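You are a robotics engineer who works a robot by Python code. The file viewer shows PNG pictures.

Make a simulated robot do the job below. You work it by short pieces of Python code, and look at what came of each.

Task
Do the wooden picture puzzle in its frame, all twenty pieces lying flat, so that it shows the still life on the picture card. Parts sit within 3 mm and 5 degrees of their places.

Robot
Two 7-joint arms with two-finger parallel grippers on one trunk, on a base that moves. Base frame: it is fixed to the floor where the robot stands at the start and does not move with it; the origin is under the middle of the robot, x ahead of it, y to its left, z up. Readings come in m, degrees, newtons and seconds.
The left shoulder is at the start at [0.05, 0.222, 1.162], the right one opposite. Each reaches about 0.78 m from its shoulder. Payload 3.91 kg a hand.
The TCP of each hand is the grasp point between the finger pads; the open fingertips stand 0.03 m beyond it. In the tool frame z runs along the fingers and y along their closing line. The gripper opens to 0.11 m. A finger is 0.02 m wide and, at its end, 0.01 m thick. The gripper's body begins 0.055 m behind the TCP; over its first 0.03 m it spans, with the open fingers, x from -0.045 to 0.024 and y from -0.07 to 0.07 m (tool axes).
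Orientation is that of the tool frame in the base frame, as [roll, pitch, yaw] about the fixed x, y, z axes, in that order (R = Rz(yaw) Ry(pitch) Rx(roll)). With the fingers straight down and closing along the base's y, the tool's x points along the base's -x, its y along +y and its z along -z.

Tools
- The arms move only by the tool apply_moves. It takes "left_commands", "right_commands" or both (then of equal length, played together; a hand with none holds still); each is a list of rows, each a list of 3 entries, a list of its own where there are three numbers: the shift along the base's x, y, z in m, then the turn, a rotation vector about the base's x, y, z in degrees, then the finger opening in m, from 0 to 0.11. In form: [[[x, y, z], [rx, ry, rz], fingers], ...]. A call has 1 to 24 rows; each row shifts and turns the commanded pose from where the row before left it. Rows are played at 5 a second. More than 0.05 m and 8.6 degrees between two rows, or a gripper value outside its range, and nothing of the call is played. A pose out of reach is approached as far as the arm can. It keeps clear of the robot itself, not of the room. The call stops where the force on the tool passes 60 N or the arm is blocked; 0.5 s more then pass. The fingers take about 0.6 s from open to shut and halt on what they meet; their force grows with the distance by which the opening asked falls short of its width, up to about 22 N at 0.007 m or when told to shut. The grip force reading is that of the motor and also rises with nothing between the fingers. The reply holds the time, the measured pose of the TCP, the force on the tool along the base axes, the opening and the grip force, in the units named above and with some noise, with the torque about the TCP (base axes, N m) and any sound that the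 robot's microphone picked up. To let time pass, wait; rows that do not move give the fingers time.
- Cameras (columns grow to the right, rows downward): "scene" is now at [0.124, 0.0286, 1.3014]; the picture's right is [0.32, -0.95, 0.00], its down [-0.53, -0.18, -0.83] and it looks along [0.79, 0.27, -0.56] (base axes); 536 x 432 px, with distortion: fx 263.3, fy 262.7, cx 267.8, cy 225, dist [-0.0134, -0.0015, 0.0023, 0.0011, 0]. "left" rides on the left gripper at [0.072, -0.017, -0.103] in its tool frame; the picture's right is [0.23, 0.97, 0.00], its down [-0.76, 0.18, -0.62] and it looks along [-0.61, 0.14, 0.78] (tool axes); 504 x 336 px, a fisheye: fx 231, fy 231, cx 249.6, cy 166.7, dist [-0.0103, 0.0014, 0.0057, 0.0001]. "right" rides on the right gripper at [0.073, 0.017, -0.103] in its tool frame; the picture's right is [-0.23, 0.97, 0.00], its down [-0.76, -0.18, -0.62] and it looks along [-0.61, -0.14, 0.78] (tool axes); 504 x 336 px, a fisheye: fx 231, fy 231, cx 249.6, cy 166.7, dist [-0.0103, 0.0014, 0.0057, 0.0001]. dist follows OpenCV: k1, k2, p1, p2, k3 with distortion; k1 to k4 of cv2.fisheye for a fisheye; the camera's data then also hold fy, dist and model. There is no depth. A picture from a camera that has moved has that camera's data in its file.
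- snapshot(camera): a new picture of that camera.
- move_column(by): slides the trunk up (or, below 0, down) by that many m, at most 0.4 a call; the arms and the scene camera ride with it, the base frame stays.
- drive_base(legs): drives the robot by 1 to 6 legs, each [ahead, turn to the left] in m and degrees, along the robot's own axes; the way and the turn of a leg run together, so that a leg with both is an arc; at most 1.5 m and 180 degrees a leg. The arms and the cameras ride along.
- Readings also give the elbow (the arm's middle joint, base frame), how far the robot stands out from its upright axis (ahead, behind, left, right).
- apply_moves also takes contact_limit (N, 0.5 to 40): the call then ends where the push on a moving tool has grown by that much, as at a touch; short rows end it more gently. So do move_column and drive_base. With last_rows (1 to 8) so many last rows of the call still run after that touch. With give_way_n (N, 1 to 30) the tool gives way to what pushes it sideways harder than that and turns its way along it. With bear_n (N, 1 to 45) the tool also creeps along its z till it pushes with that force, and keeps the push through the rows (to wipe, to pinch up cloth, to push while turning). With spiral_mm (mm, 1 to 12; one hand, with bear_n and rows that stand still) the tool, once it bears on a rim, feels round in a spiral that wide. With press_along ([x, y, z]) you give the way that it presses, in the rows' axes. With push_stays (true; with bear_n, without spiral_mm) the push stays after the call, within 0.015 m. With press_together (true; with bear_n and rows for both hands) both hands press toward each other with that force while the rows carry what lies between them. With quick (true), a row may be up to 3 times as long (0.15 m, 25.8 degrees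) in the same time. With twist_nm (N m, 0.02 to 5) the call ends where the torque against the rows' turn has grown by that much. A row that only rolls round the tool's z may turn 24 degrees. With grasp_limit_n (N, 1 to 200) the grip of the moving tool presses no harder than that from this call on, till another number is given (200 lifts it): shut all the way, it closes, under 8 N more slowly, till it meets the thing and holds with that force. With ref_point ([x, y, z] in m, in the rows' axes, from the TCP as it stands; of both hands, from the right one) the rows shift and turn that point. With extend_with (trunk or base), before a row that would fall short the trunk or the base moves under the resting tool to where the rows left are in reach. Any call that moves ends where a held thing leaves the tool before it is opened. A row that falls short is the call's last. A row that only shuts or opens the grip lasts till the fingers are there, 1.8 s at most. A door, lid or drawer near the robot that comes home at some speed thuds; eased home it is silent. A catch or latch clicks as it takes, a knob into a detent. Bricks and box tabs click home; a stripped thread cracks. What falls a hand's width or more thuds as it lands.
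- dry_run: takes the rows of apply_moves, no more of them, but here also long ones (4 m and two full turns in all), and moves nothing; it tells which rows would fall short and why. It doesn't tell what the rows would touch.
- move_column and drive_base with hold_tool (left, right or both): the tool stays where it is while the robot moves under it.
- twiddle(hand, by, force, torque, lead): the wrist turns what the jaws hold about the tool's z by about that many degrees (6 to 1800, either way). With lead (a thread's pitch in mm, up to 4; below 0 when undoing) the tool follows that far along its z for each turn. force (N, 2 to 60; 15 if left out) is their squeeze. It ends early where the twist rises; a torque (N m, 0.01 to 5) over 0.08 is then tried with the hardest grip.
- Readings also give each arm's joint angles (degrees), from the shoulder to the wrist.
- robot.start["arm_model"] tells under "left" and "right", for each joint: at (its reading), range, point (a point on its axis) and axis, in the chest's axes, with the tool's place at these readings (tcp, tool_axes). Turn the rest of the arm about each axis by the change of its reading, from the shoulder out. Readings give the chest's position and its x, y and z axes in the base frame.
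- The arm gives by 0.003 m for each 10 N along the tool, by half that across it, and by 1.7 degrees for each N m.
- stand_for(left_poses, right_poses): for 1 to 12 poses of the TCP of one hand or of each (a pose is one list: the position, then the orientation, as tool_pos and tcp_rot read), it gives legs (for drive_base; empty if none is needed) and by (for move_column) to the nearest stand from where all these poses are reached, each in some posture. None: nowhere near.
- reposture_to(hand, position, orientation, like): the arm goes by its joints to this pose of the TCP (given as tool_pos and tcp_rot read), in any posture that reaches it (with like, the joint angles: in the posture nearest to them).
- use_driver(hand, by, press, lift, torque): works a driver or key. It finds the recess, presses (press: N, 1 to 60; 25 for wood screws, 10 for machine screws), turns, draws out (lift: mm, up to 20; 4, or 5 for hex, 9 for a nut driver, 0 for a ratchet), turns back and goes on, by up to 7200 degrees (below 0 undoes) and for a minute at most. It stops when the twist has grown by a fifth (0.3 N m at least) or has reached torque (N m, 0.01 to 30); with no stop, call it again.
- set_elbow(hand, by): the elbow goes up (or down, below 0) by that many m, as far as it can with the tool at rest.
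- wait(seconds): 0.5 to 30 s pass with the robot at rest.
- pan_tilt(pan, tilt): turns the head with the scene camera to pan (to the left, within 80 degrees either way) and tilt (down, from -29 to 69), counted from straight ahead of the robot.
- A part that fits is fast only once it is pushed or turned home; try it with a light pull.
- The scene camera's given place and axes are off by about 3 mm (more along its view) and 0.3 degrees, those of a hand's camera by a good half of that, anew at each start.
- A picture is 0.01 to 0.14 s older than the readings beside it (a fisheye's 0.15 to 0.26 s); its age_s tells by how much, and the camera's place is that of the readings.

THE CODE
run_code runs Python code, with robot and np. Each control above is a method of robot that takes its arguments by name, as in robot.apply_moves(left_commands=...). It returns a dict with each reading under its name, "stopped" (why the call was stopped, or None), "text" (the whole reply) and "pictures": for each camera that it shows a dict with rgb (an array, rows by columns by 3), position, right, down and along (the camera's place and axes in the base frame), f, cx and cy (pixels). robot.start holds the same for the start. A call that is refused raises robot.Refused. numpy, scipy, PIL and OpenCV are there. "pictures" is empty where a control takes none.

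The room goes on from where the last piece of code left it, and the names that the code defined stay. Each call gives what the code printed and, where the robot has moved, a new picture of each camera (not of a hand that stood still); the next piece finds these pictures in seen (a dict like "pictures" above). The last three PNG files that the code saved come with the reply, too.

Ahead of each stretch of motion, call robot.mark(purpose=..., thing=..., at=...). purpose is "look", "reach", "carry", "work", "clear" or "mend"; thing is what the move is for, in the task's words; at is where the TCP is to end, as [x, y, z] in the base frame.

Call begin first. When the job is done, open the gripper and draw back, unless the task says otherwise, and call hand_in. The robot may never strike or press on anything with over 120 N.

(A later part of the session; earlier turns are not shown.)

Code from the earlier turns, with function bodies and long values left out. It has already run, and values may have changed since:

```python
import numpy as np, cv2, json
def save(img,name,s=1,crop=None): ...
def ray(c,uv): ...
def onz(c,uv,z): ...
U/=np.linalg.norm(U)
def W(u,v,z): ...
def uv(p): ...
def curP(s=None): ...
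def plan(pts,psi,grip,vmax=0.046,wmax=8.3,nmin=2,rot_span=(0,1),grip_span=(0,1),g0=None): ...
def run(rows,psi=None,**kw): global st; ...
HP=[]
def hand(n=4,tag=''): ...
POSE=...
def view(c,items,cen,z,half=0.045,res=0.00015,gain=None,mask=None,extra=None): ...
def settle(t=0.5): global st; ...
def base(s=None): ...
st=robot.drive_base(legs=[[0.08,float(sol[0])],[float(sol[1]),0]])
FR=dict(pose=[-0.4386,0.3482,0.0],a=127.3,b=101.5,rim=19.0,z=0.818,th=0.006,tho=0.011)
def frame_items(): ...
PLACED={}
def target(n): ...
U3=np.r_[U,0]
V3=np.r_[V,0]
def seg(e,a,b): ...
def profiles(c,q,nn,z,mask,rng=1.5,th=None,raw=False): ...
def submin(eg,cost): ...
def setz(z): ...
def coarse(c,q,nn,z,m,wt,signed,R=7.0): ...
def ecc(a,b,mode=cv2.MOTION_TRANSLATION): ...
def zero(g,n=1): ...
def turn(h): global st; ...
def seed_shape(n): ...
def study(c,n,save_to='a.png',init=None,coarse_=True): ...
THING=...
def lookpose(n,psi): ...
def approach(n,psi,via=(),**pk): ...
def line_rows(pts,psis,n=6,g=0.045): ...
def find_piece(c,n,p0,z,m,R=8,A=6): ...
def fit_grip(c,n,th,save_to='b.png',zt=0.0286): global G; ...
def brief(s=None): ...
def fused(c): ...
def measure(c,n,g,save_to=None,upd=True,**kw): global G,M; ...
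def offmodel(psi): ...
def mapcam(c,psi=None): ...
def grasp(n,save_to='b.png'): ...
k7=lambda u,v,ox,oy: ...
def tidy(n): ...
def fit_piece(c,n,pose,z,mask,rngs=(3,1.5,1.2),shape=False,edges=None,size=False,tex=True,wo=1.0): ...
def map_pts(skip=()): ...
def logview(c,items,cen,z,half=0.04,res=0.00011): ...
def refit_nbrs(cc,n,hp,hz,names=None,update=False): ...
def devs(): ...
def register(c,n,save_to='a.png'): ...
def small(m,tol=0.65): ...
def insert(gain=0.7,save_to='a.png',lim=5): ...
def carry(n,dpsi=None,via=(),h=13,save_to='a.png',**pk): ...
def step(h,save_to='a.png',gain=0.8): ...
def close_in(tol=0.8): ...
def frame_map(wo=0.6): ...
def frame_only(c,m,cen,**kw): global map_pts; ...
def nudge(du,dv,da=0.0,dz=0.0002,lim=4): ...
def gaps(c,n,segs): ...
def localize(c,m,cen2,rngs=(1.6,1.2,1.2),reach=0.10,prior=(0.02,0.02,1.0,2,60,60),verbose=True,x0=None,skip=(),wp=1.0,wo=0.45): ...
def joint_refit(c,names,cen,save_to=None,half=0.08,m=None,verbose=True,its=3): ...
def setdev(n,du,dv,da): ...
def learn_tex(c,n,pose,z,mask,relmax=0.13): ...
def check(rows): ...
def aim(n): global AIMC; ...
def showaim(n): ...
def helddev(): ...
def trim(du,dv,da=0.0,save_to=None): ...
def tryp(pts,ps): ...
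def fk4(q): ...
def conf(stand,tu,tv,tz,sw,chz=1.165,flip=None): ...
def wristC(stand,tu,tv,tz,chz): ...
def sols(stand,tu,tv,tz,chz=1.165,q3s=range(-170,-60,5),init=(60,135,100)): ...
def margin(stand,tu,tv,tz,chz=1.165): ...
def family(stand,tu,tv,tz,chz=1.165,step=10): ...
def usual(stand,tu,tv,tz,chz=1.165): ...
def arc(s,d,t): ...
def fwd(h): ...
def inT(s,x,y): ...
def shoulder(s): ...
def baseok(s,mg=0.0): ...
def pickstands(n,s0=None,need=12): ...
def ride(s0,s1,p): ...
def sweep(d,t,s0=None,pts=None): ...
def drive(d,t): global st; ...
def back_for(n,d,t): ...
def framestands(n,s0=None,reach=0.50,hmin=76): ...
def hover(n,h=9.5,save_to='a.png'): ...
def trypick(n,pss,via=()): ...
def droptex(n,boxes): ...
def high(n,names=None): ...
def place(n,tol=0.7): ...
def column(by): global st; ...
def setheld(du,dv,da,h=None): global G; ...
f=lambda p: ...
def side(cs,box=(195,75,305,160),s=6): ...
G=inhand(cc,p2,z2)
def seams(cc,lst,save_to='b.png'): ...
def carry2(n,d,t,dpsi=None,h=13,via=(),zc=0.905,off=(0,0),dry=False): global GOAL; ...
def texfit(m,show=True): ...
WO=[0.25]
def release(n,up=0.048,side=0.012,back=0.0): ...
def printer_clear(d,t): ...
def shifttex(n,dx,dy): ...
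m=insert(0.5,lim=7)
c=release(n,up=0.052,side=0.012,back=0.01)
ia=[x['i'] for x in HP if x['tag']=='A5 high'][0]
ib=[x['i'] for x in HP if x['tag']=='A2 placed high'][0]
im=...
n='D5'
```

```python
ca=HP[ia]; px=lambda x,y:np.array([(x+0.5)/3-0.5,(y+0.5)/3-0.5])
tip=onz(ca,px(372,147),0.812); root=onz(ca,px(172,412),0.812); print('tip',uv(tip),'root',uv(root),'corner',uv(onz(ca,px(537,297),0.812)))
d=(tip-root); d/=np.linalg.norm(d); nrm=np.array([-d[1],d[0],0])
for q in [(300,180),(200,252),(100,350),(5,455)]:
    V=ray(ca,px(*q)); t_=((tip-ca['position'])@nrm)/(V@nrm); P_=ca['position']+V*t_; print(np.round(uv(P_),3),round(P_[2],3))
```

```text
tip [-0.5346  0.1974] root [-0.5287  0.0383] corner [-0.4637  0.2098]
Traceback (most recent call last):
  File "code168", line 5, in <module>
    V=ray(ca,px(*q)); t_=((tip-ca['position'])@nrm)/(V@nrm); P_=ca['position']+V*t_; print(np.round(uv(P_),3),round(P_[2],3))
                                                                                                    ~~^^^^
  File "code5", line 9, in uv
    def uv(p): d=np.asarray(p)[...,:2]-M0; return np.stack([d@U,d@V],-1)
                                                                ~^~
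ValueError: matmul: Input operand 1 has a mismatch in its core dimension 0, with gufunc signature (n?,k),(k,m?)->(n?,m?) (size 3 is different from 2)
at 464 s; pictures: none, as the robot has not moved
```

```python
V=np.array(V3[:2]); print(U,V,uv(curP()),base())
for q in [(300,180),(200,252),(100,350),(5,455)]:
    ry=ray(ca,px(*q)); t_=((tip-ca['position'])@nrm)/(ry@nrm); P_=ca['position']+ry*t_; print(np.round(uv(P_),3),round(P_[2],3))
```

```text
[ 0.209  -0.9779] [0.9779 0.209 ] [-0.5322  0.3352] [-0.2178 -0.2449 77.3   ]
[-0.535  0.197] 0.852
[-0.534  0.187] 0.885
[-0.534  0.171] 0.912
[-0.533  0.159] 0.94
at 464 s; pictures: none, as the robot has not moved
```

```python
for b,v in dict(C2=(0.42,0.45,0.1),D2=(0.0,0.23,0.75),D1=(0.7,0.25,-0.4),C5=(0.8,0.3,-0.2),A3=(0.58,0.45,-0.12)).items(): setdev(b,*v)
d,t=-0.15,-23
print(printer_clear(d,t),usual(arc(base(),d,t),*POSE[n][:2],0.885)); sweep(d,t)
assert printer_clear(d,t)[0]>0.08
back_for(n,d,t)
via=[(0.15,0.29,0.905)]
trypick(n,(-142,),via)
c=approach(n,-142,via=via); p,z=study(c,n,'b.png')
[print(x) for x in framestands(n,reach=0.44)[:6]]
```

```text
(np.float64(0.15382555325638855), array([-0.1604,  0.3238])) 22
   [-0.185 -0.262 71.55 ] True {'hand': [-0.44, 0.35], 'elb': [-0.17, 0.23], 'left': [-0.71, -0.29]}
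   [-0.153 -0.283 65.8  ] True {'hand': [-0.35, 0.35], 'elb': [-0.09, 0.2], 'left': [-0.68, -0.26]}
   [-0.124 -0.307 60.05 ] True {'hand': [-0.25, 0.34], 'elb': [-0.02, 0.17], 'left': [-0.64, -0.23]}
   [-0.098 -0.333 54.3  ] True {'hand': [-0.16, 0.32], 'elb': [0.06, 0.13], 'left': [-0.61, -0.2]}
t 465.9 uvz [-0.1646  0.3252  0.8925] psi -2.0 F [0.9, 0.7, -0.2] w 0.0498 q [60, 46, -50, 64, -116, 95, -113] elb [0.05 0.13 1.06]  
   base [-0.094  -0.3308 54.5   ] wanted [-0.0977 -0.333  54.3   ] None
-142 19 every row is in reach
t 470.7 uvz [0.4169 0.0336 0.8808] psi -141.7 F [-0.5, -0.8, 0.3] w 0.0451 q [45, 135, -120, 94, -40, 36, -62] elb [ 0.3  -0.11  1.3 ]  
  study D5 [   0.4087    0.0463 -116.2414] z 0.8170 n 244 mad 0.1 [0.21, 0.03, -0.01, 0.02] tex 120 {0: [-0.4, 7.2, 6.3], 1: [0.5, 6.0, 6.5]}
     mate 0 D2 [-0.1  5.8  7.1]
     mate 1 A3 [0.5 6.8 5.6]
(1.64, 0.18, 26.0, 0.436, [-0.241, -0.23, 80.5], [-0.206, -0.005])
(1.65, 0.17, 28.0, 0.44, [-0.234, -0.238, 82.5], [-0.207, -0.012])
(1.68, 0.165, 30.0, 0.439, [-0.231, -0.243, 84.5], [-0.212, -0.017])
(1.71, 0.16, 32.0, 0.438, [-0.228, -0.248, 86.5], [-0.217, -0.021])
(1.75, 0.155, 34.0, 0.437, [-0.225, -0.253, 88.5], [-0.222, -0.026])
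(1.78, 0.15, 36.0, 0.437, [-0.222, -0.258, 90.5], [-0.226, -0.031])
at 471 s; pictures: scene, right, left, b.png
```

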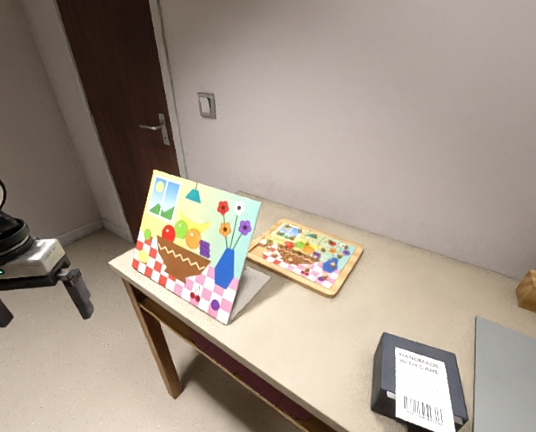

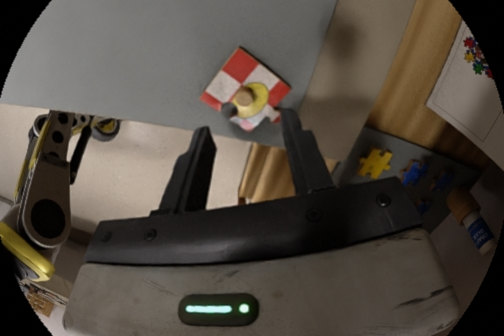

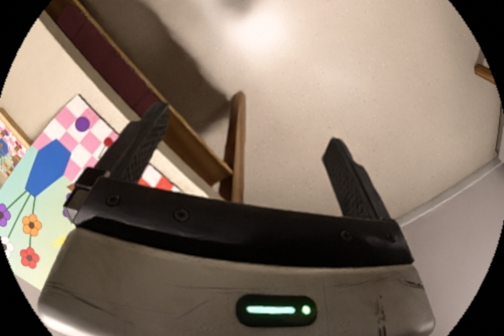

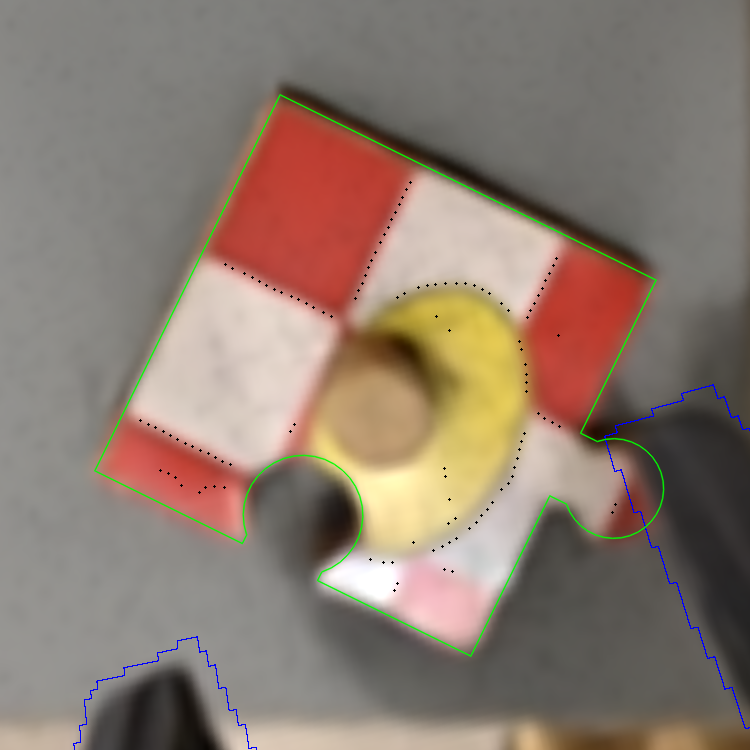

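```python
droptex(n,[(155,464,230,498),(430,310,455,335),(438,462,460,526),(552,330,565,342)])
pg=grasp(n)
carry2(n,0.163,31,via=[(0.14,0.31,0.91)],zc=0.912,off=(0.01,0.035))
m=high(n,['A3','D2','C2']); texfit(m)
```

```text
tex 104
t 474.2 uvz [0.4129 0.0439 0.8469] psi -142.1 F [0.1, -0.1, 0.0] w 0.0297 q [48, 129, -124, 91, -39, 32, -60] elb [ 0.31 -0.09  1.27] stopped in row 10 (right hand): the force on the tool changed by as much as 
  grasp touched True dz 1.1
t 475.7 uvz [0.4129 0.0438 0.8473] psi -142.1 F [0.7, 0.9, 2.6] w 0.0104 q [48, 129, -124, 91, -39, 32, -60] elb [ 0.31 -0.09  1.27]  
  G [ 3.14 -2.09 29.2 ] theta -116.21 half 25.16 n 223 49 mad 0.16 [0.25, 0.07, 0.12, -0.04]
  to [-0.068  0.301] psi -26.0 16 every row is in reach
  printer clearance of hand axis 0.131 max v 0.337 end stand [-0.23  -0.246 85.5  ] shoulder [-0.215 -0.019]
t 479.4 uvz [-0.0654  0.3016  0.9114] psi -56.9 F [-0.3, 0.1, -0.9] w 0.0104 q [40, 60, -30, 84, -115, 101, -60] elb [0.15 0.11 1.05]  
  elbow ends at [-0.251  0.254] 1.0543
t 481.5 uvz [-0.5319  0.3089  0.9117] psi -26.1 F [-0.1, 0.0, -0.9] w 0.0104 q [41, 60, -30, 83, -115, 101, -60] elb [-0.25  0.25  1.05]  
   base [-0.2272 -0.2494 85.4   ] wanted [-0.2301 -0.2457 85.5   ] None
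loc [4.1 3.3] [ 3.91  3.37 -0.18 -0.06 -0.02 -0.09] sd [0.06 0.05 0.17] A1t:74/-0.09 A2t:144/0.12 A3:17/-0.07 A3t:50/-0.05 A4t:49/-0.02 A5t:45/-0.22 B3t:70/-0.04 B4t:12/-0.09 C3t:73/-0.23 C4t:75/0.06 C5t:114/-0.02 D2:30/0.10 D2t:116/0.08 F2:29/-0.38 F3:30/0.05 F5:16/0.05 F6:65/0.14 F7:84/0.37
  shift [ 0.   -0.13  1.4 ] half 25.07 n 221 47 | ERR [13.79 36.42  1.17] height 66.57
  shift [ 0.02 -0.03 -0.03] half 25.07 n 220 47 | ERR [13.79 36.41  1.16] height 66.57
     nbr A3 moved [-0.02 -0.15  0.16] dev [0.56 0.3  0.04] n 183 49 [None, 0.5, 0.13, -0.18]
     nbr D2 moved [ 0.15 -0.12 -0.09] dev [0.15 0.11 0.66] n 333 135 [-0.2, None, 0.19, 0.28]
     nbr C2 moved [0. 0. 0.] dev [0.42 0.45 0.1 ] n 0 0 None
aim [ 0.13  0.17 -0.12] clearance 0.50
  tex [13.65 36.83  1.82] 48 0.07 | sized [13.65 36.83  1.82] 25.15 | mixed [13.76 36.69  1.42] [0.26, -0.36, -0.29, 0.07]
at 481 s; pictures: scene, right, left, b.png, a.png
```

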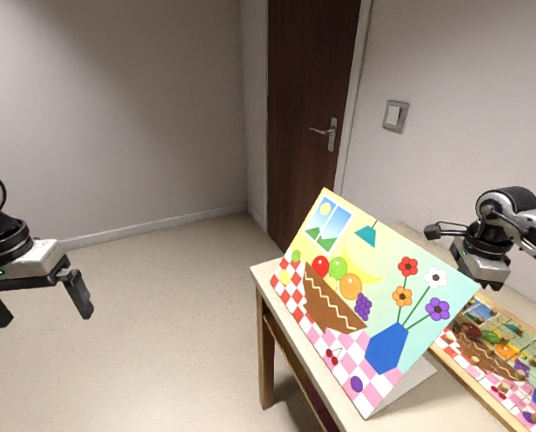

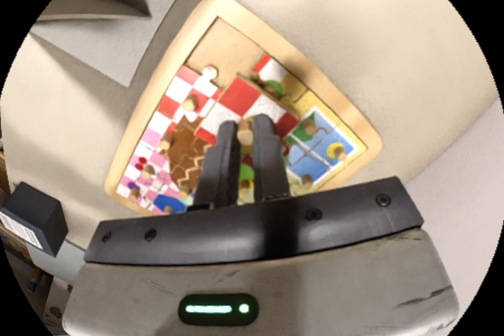

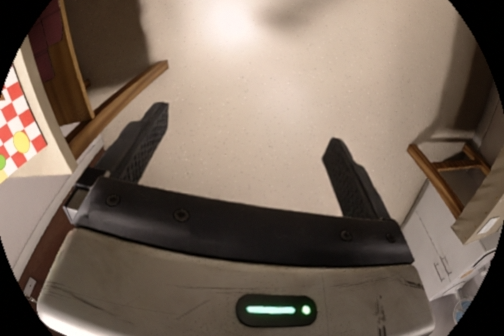

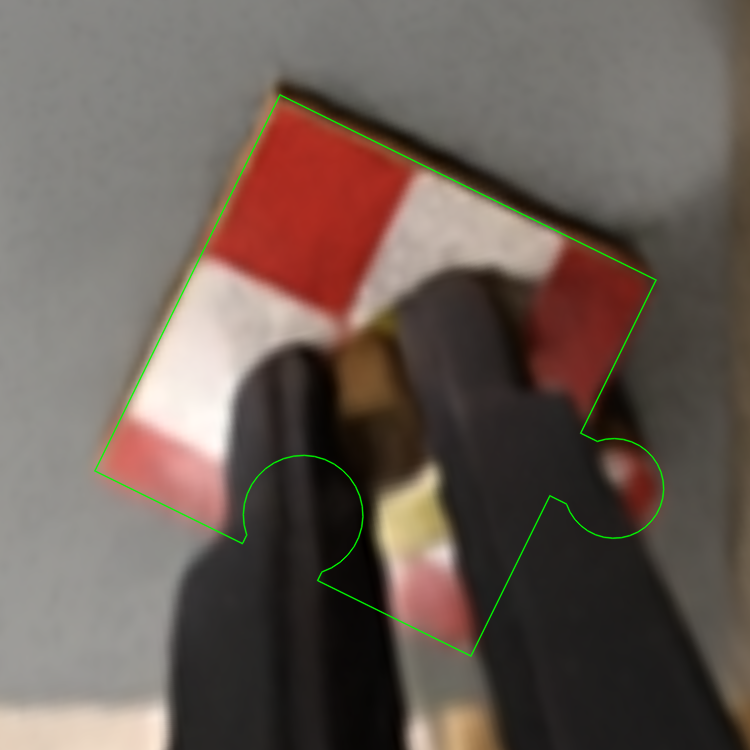

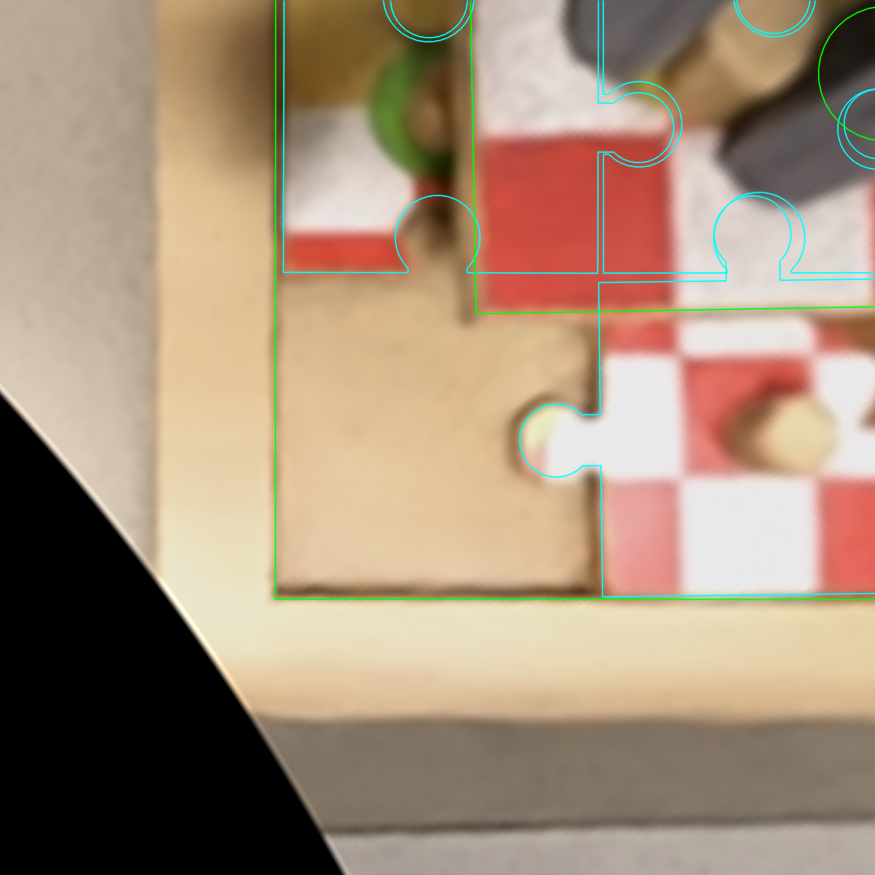

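```python
setdev('A3',0.56,0.35,0.0); setdev('D2',0.1,0.15,0.7); showaim(n)
m=hover(n,h=9.0); print('  dev',helddev()); refit_nbrs(m['cc'],n,m['p'],m['hz'],['A3','D2']); texfit(m)
save(logview(m['cc'],frame_items()[:1]+[(a,b,FR['z'],(0,255,255)) for a,b in PLACED.items()]+[(n,m['p'],m['hz'])],np.array(target(n)[:2])+[0.008,0.005],FR['z'],half=0.05,res=0.00012),'b.png')
```

```text
aim [ 0.18  0.11 -0.12] clearance 0.56
t 483.5 uvz [-0.5462  0.2726  0.8539] psi -27.1 F [-0.4, -0.1, -0.4] w 0.0104 q [36, 55, -34, 85, -118, 95, -54] elb [-0.26  0.24  1.03]  
  reading-goal [-0.6  0.3 -0.2]
loc [4.1 4. ] [ 3.99  3.73  0.26 -0.3   0.07 -0.04] sd [0.12 0.1  0.17] A3t:45/0.13 A5t:37/-0.25 C2t:16/0.10 C5t:48/-0.10 D2t:42/-0.00 F6:54/0.34 F7:62/0.26
  shift [-0.05 -0.09 -0.22] half 25.29 n 220 47 | ERR [-0.66  0.64 -0.1 ] height 8.83
  dev [-0.48  0.75 -0.22]
     nbr A3 moved [ 0.26  0.   -0.72] dev [ 0.82  0.35 -0.72] n 153 33 [None, 0.06, -0.03, None]
     nbr D2 moved [0. 0. 0.] dev [0.1  0.15 0.7 ] n 150 38 [-0.35, None, None, 0.16]
  tex [-0.77  1.04  0.75] 52 0.07 | sized [-0.77  1.04  0.75] 25.15 | mixed [-0.77  1.04  0.75] [-0.04, 0.95, 0.4, 0.89]
at 484 s; pictures: scene, right, a.png, b.png
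```

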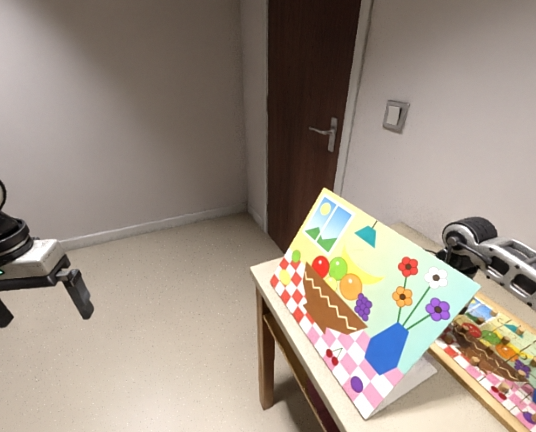

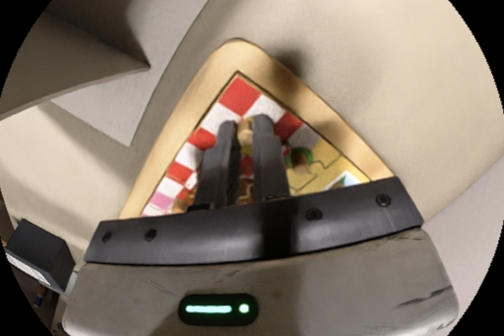

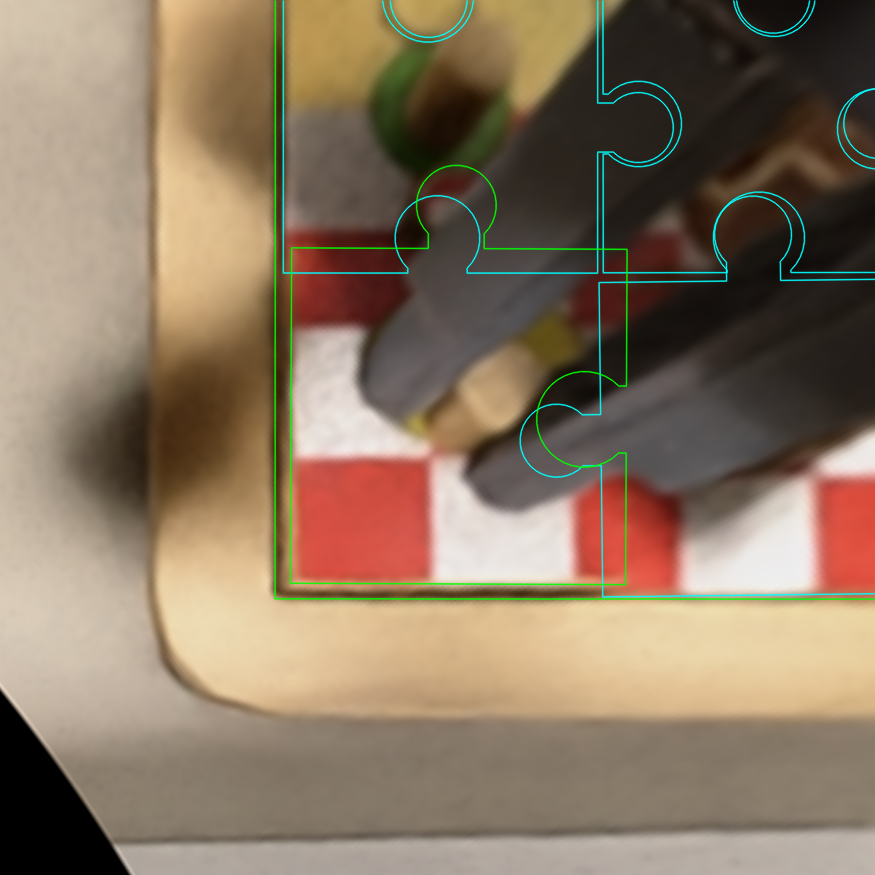

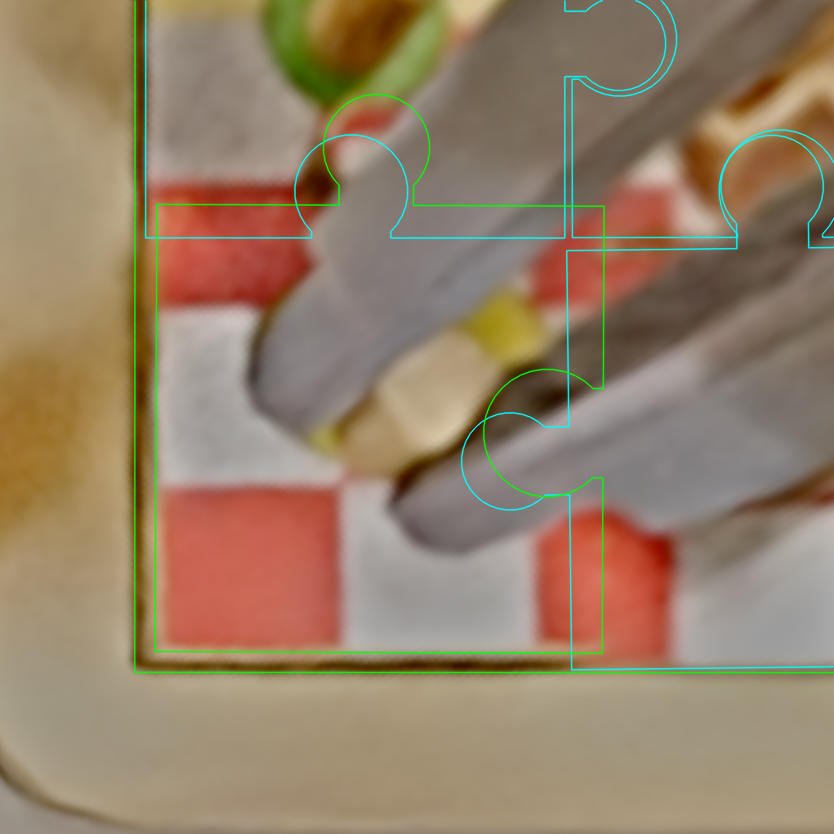

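```python
shifttex(n,0.35,0.35); WO[0]=0.08
setheld(-0.25,1.25,0.3); m=measure(HP[-1],n,G,None); print(helddev()); texfit(m)
setheld(*(0.5*(np.array([-0.25,1.25,0.3])+helddev())))
m=step(7.8,gain=0.75); print(helddev()); texfit(m)
if small(m,0.8): m=insert(0.7); print('  dev',helddev()); refit_nbrs(m['cc'],n,m['p'],m['hz'],['A3','D2']); texfit(m)
```

```text
loc [4.3 3.9] [ 3.97  3.75  0.29 -0.32  0.05 -0.04] sd [0.12 0.1  0.17] A3t:43/0.15 A5t:37/-0.23 C2t:16/0.11 C5t:48/-0.08 D2t:42/0.01 F6:54/0.34 F7:62/0.27
  shift [-0.18  0.14  0.45] half 25.15 n 222 49 | ERR [-0.54  1.22  0.62] height 8.87
[-0.36  1.34  0.5 ]
  tex [-0.36  1.34  0.5 ] 51 0.08 | sized [-0.36  1.34  0.5 ] 25.15 | mixed [-0.36  1.34  0.5 ] [0.11, 0.83, 0.84, 0.42]
t 484.7 uvz [-0.5448  0.274   0.8525] psi -27.5 F [0.5, -0.4, -0.3] w 0.0104 q [36, 55, -34, 85, -118, 95, -53] elb [-0.26  0.24  1.03]  
loc [3.5 2.7] [ 3.49  2.68 -0.56 -0.27  0.05 -0.02] sd [0.11 0.11 0.17] A3t:45/0.09 A5t:32/-0.12 C2t:12/-0.14 C5t:45/0.02 D2t:39/0.05 F6:53/0.26 F7:61/0.30
  shift [-0.17  0.16  0.5 ] half 25.14 n 222 49 | ERR [0.01 0.98 0.27] height 7.05
  asked [ 0.39 -0.89 -1.07] got [ 0.55 -0.24 -1.82]
[0.19 1.1  0.15]
  tex [0.19 1.1  0.15] 51 0.09 | sized [0.19 1.1  0.15] 25.15 | mixed [0.19 1.1  0.15] [-0.22, 0.06, 0.88, 0.89]
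at 485 s; pictures: scene, a.png
```

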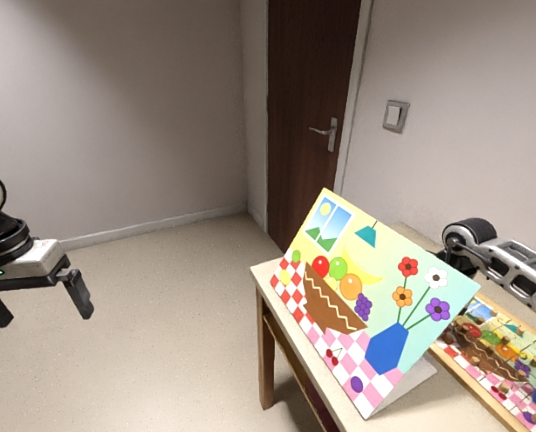

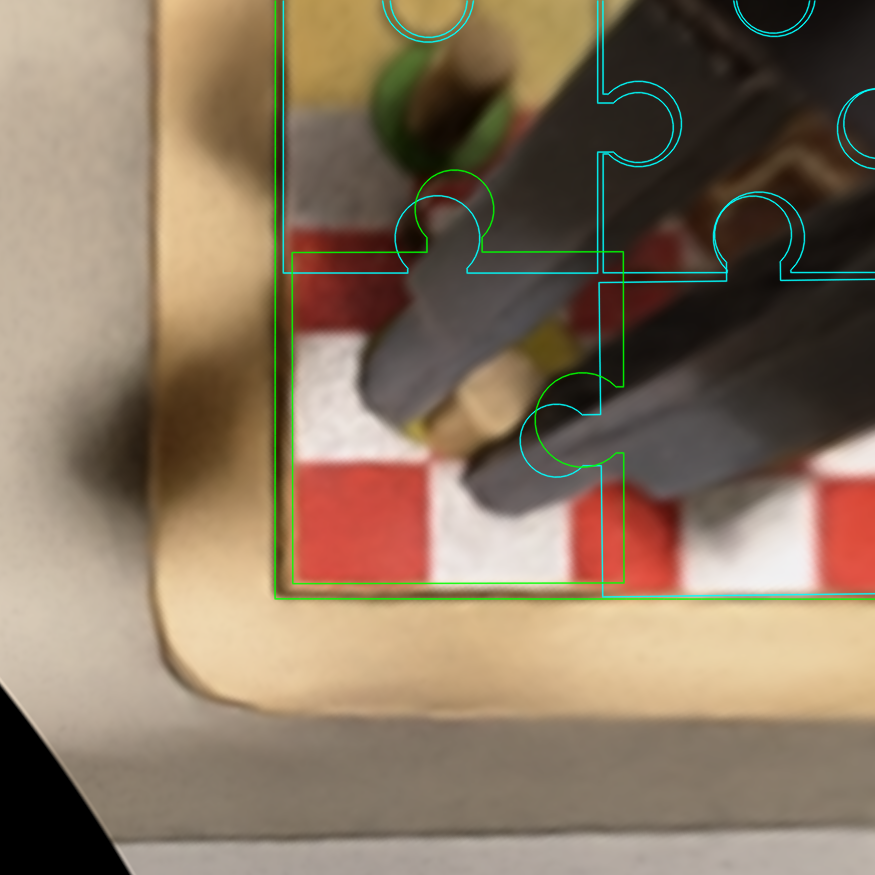

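```python
m=insert(0.8); print('  dev',helddev()); refit_nbrs(m['cc'],n,m['p'],m['hz'],['A3','D2']); texfit(m)
```

```text
t 487.0 uvz [-0.545   0.2716  0.852 ] psi -28.1 F [-0.3, 1.0, 0.6] w 0.0104 q [36, 55, -34, 85, -118, 94, -52] elb [-0.26  0.24  1.03] stopped in row 6 (right hand): the force on the tool changed by as much as  
  sank 0.7 of 7.1
loc [3.3 3.2] [ 3.37  3.52 -0.23 -0.3   0.02 -0.02] sd [0.12 0.1  0.17] A3t:50/0.07 A5t:32/-0.15 C2t:10/-0.36 C5t:45/0.04 D2t:37/0.03 F6:53/0.29 F7:60/0.25
  shift [-0.08  0.14  0.61] half 25.15 n 227 52 | ERR [0.26 0.07 0.11] height 6.82
  F [0.8, 0.2, -0.2] blocked True
  dev [ 0.44  0.19 -0.01]
     nbr A3 moved [ 0.25  0.01 -0.35] dev [ 0.81  0.36 -0.35] n 170 47 [-1.21, 0.14, -0.04, None]
     nbr D2 moved [0. 0. 0.] dev [0.1  0.15 0.7 ] n 147 36 [-0.89, 0.28, None, 0.14]
  tex [0.47 0.2  0.09] 52 0.09 | sized [0.47 0.2  0.09] 25.15 | mixed [0.47 0.2  0.09] [0.63, -0.21, 0.78, 0.49]
at 487 s; pictures: scene, a.png
```

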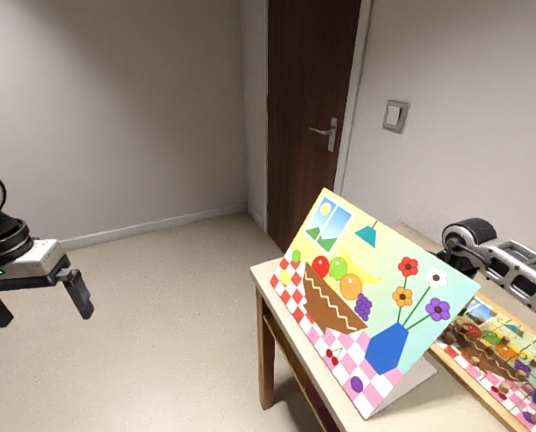

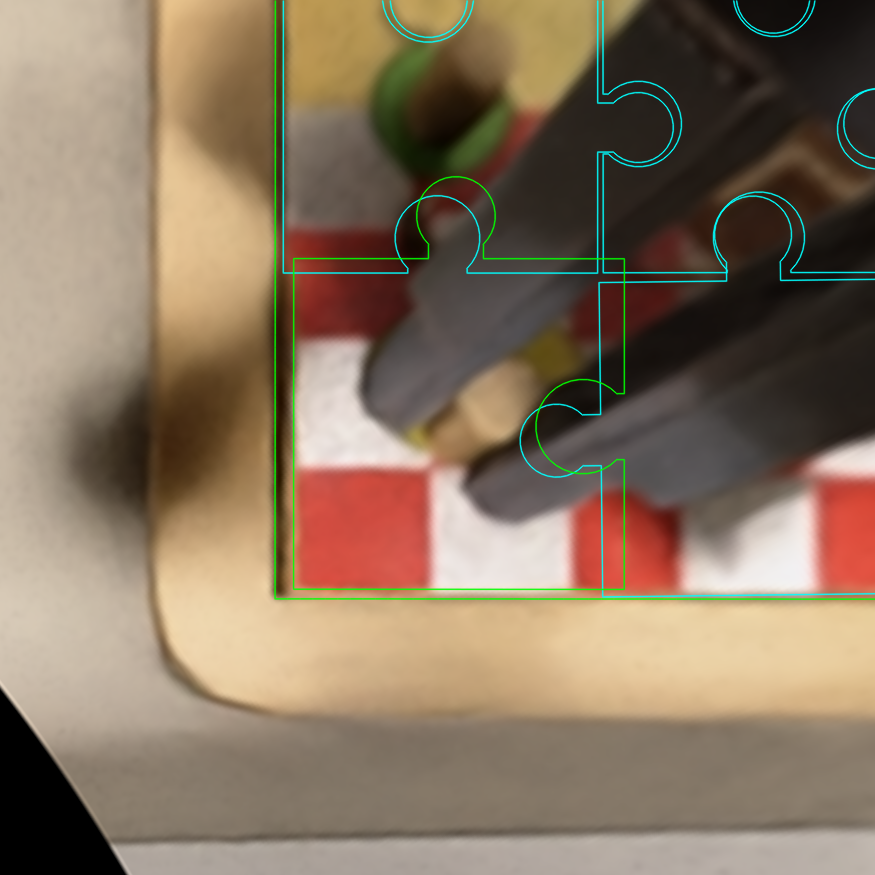

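```python
cc=m['cc']
seams(cc,[('D5',3,-20,-4),('D5',3,2,18),('D2',3,-8,10),('D5',2,6,20),('D5',2,-12,2),('A3',2,-15,0)])
save(logview(cc,[],np.array(target(n)[:2])+[0.008,0.005],FR['z'],half=0.05,res=0.00012),'a.png')
```

```text
at 487 s; pictures: b.png, a.png
```

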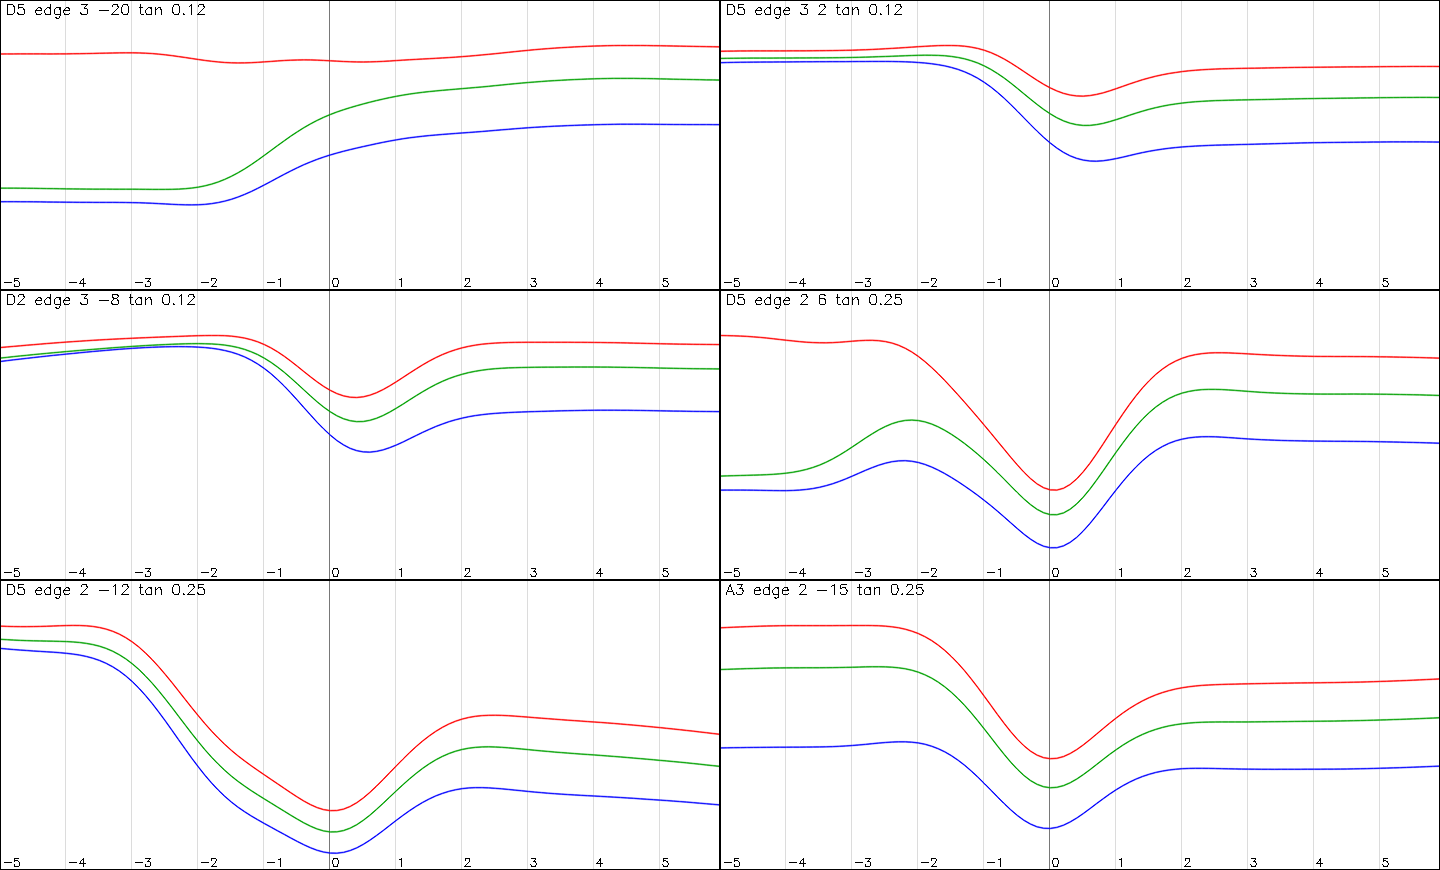

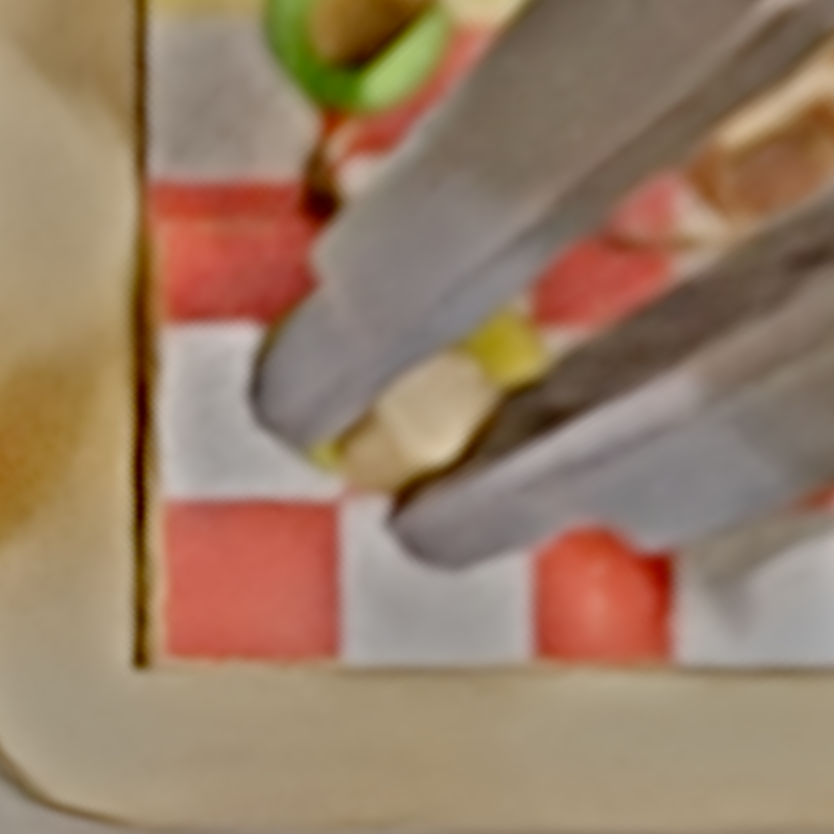

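```python
shifttex(n,0.5,-0.3); setheld(0.95,-0.1,0.08); m=measure(HP[-1],n,G,None,verbose=False); print(helddev())
c=nudge(-0.65,0.25,-0.1,dz=0.0004); m=measure(c,n,G,'a.png'); print(helddev())
seams(m['cc'],[('D5',3,-20,-4),('D5',3,2,18),('D5',2,6,20),('D5',2,-12,2)])
```

```text
shift [0. 0. 0.] half 25.15 n 225 52 | ERR [ 0.81 -0.17  0.21] height 6.77
[ 0.99 -0.05  0.09]
t 487.8 uvz [-0.545   0.2716  0.852 ] psi -28.1 F [0.3, -0.1, -0.1] w 0.0104 q [36, 55, -34, 85, -118, 94, -52] elb [-0.26  0.24  1.03]  
loc [3.5 4.2] [ 3.6   4.5  -0.31 -0.22  0.03 -0.05] sd [0.12 0.1  0.17] A3t:50/0.02 A5t:32/-0.15 C2t:10/-0.44 C5t:47/-0.06 D2t:35/0.06 F6:53/0.32 F7:60/0.23
  shift [0. 0. 0.] half 25.15 n 225 52 | ERR [ 0.77 -0.42  0.25] height 7.53
[ 0.95 -0.3   0.13]
at 488 s; pictures: scene, a.png, b.png
```

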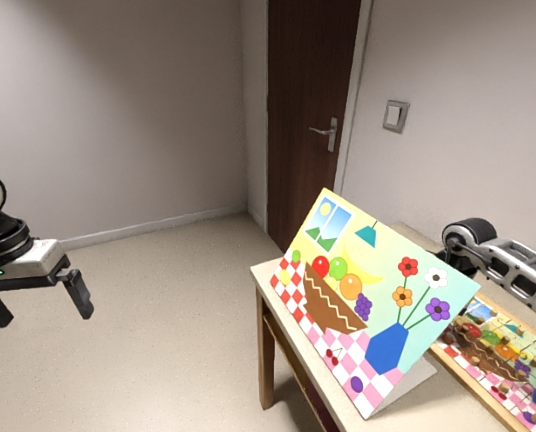

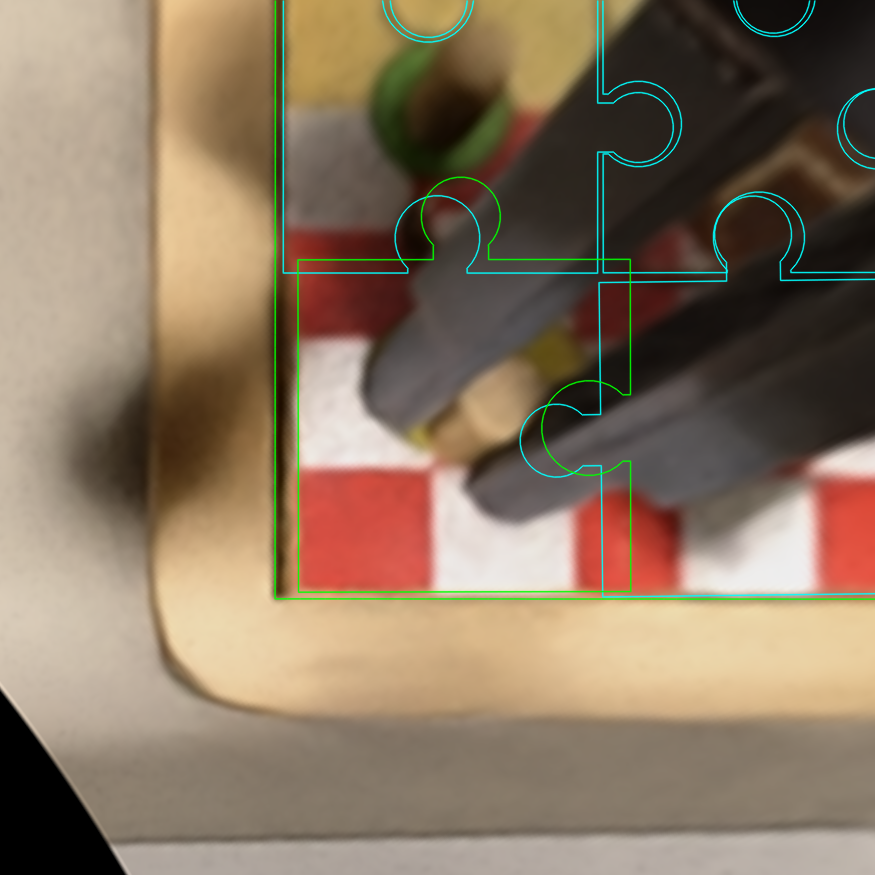

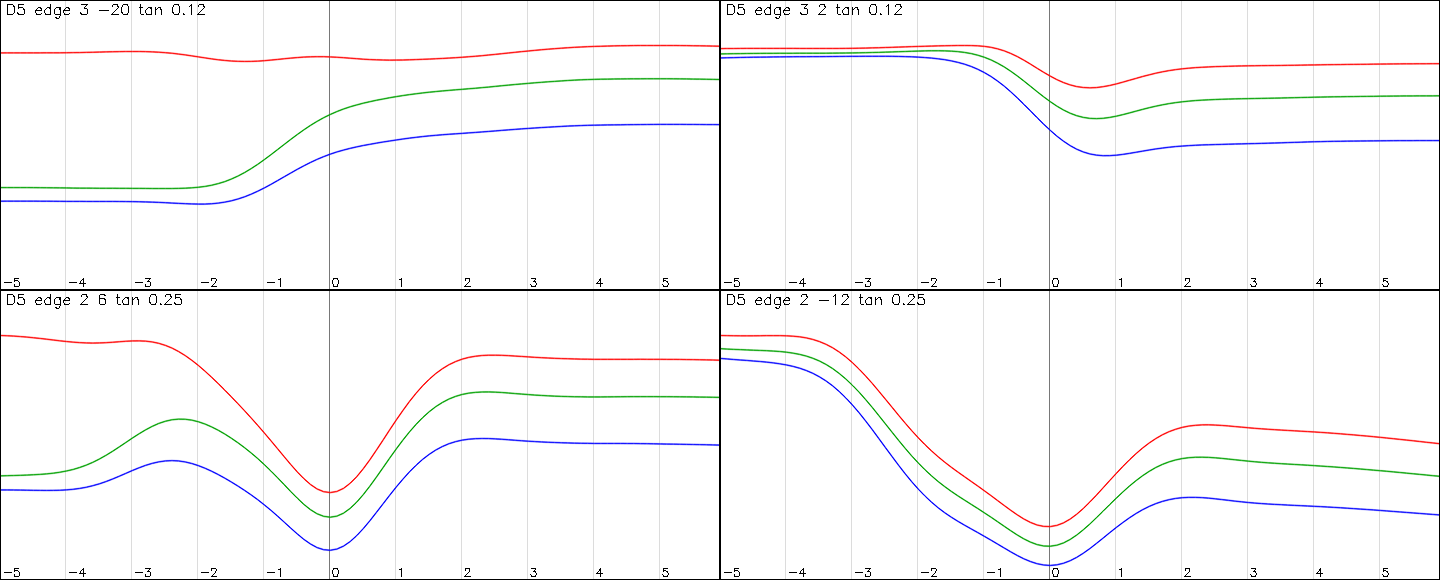

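```python
def insert2(du,dv,da=0.0,up=1.0,lim=5):
    n=M['n']; h=M['h']+up; k_=int(np.ceil((h+2.3)/1.5)); z0=curP()[2]; mv=1e-3*(du*U3+dv*V3)
    rows=[[[float(mv[0]),float(mv[1]),up*1e-3],[0,0,float(da)],0.0]]+[[[0,0,-0.0015],[0,0,0],0.0]]*k_
    run(rows,contact_limit=lim); print('  sank %.1f of %.1f'%(1e3*(z0-curP()[2]),M['h']))
    settle(); m=measure(hand(8,n+' in'),n,G,'a.png'); m['blocked']=m['h']>1.5; print('  F',st['right_ft_force'],'blocked',m['blocked'],helddev()); return m
m=insert2(-0.25,0.25,-0.1,up=1.0,lim=6)
```

```text
t 489.9 uvz [-0.5452  0.2703  0.8504] psi -28.1 F [-0.1, 0.3, -0.6] w 0.0104 q [36, 55, -34, 84, -118, 94, -52] elb [-0.26  0.24  1.03] stopped in row 6 (right hand): the force on the tool changed by as much as  
  sank 3.0 of 7.5
loc [3.8 5.2] [ 3.62  5.09 -0.19 -0.34  0.01 -0.04] sd [0.11 0.1  0.16] A3t:48/0.04 A5t:32/-0.21 C2t:8/0.14 C5t:40/0.04 D2t:39/0.05 F6:53/0.19 F7:59/0.23
  shift [ 0.03  0.   -0.2 ] half 25.15 n 225 52 | ERR [0.36 0.56 0.08] height 5.56
  F [0.5, -0.3, -0.4] blocked True [ 0.54  0.68 -0.04]
at 490 s; pictures: scene, a.png
```

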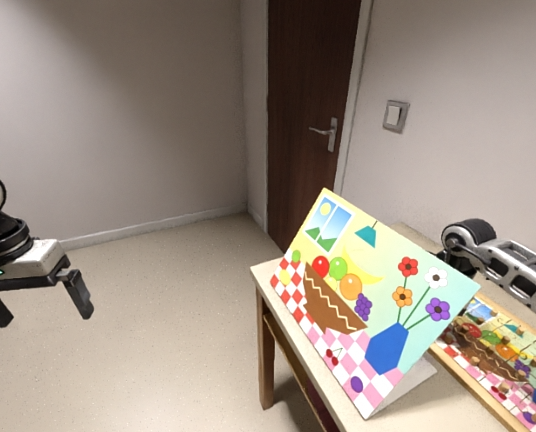

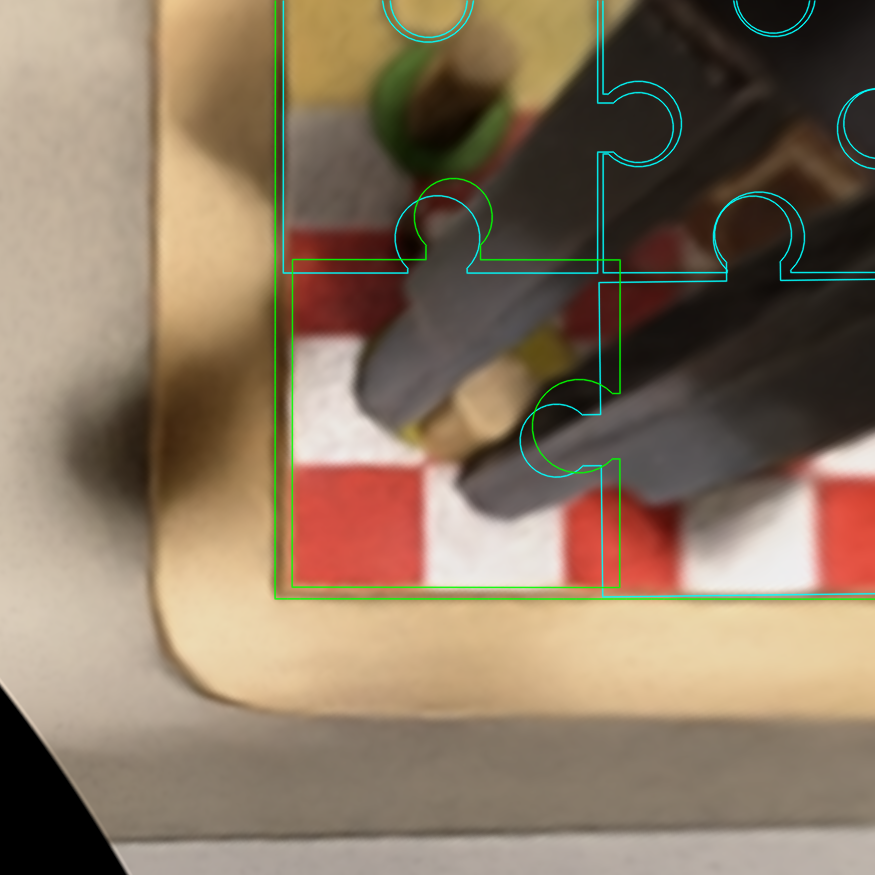

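```python
m=insert2(0.0,-0.2,0.0,up=0.0,lim=7.5); refit_nbrs(m['cc'],n,m['p'],m['hz'],['A3','D2'])
```

```text
t 492.1 uvz [-0.5446  0.2714  0.8436] psi -28.2 F [1.0, 1.4, 4.6] w 0.0104 q [35, 55, -34, 84, -119, 93, -52] elb [-0.26  0.24  1.02]  
  sank 6.8 of 5.6
loc [4.  4.9] [ 3.14  4.41  0.93 -0.27  0.01 -0.04] sd [0.11 0.1  0.16] A3t:56/0.03 A5t:32/-0.30 C5t:16/-0.02 D2t:39/0.02 F6:50/0.14 F7:56/0.12
  shift [0. 0. 0.] half 25.15 n 225 52 | ERR [ 0.5   0.57 -0.01] height -0.39
  F [1.4, 1.4, 3.2] blocked False [ 0.68  0.68 -0.13]
     nbr A3 moved [ 0.24 -0.16 -0.51] dev [ 0.8   0.19 -0.51] n 157 52 [None, -0.07, -0.06, None]
     nbr D2 moved [ 0.1   0.12 -0.15] dev [0.2  0.27 0.55] n 154 36 [-0.1, 0.02, None, 0.03]
at 493 s; pictures: scene, right, a.png
```

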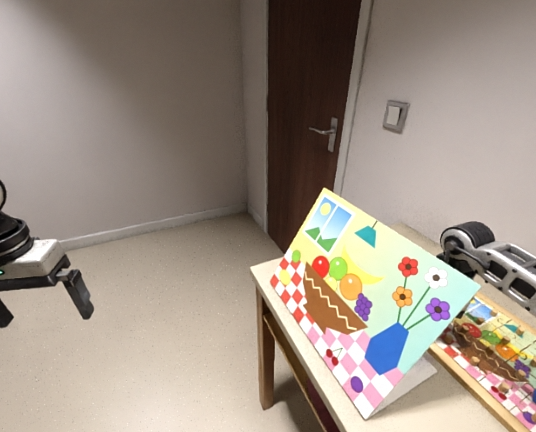

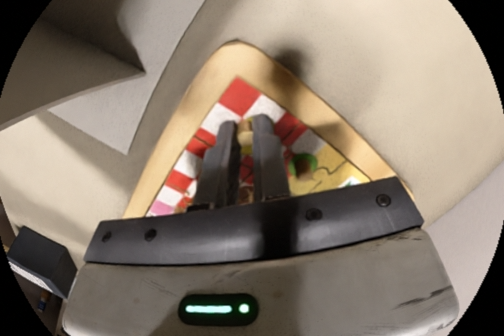

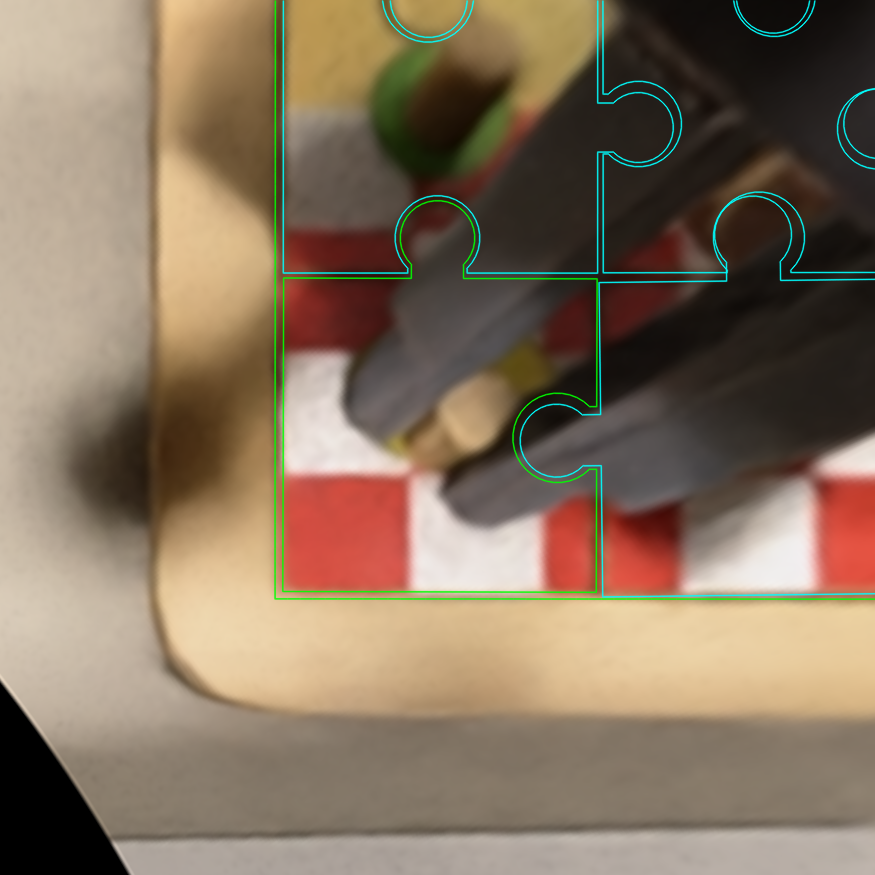

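```python
PLACED[n]=list(M['p']); p0=curP(); end=np.array(W(-0.435,0.325,1.0))
rows=zero(0.023)+plan([p0+[0,0,0.045],np.array(W(-0.49,0.315,0.94)),end],10,0.11,g0=0.023,vmax=0.035,rot_span=(0.25,1),grip_span=(0.2,1))
tx=check(rows); print(len(rows),tx)
if tx=='every row is in reach':
    robot.mark(purpose="clear",thing=THING[n],at=[float(x) for x in end])
    run(rows); settle(); c=hand(12,'final'); save(c['rgb'],'b.png',s=2)
    save(view(fused(c),[],FR['pose'],FR['z'],half=0.16,res=0.00034),'a.png')
```

```text
9 every row is in reach
t 495.5 uvz [-0.4367  0.3234  0.9999] psi 10.1 F [0.4, 0.4, -0.6] w 0.11 q [31, 87, -24, 98, -92, 97, -95] elb [-0.15  0.27  1.15]
at 496 s; pictures: scene, right, b.png, a.png
```

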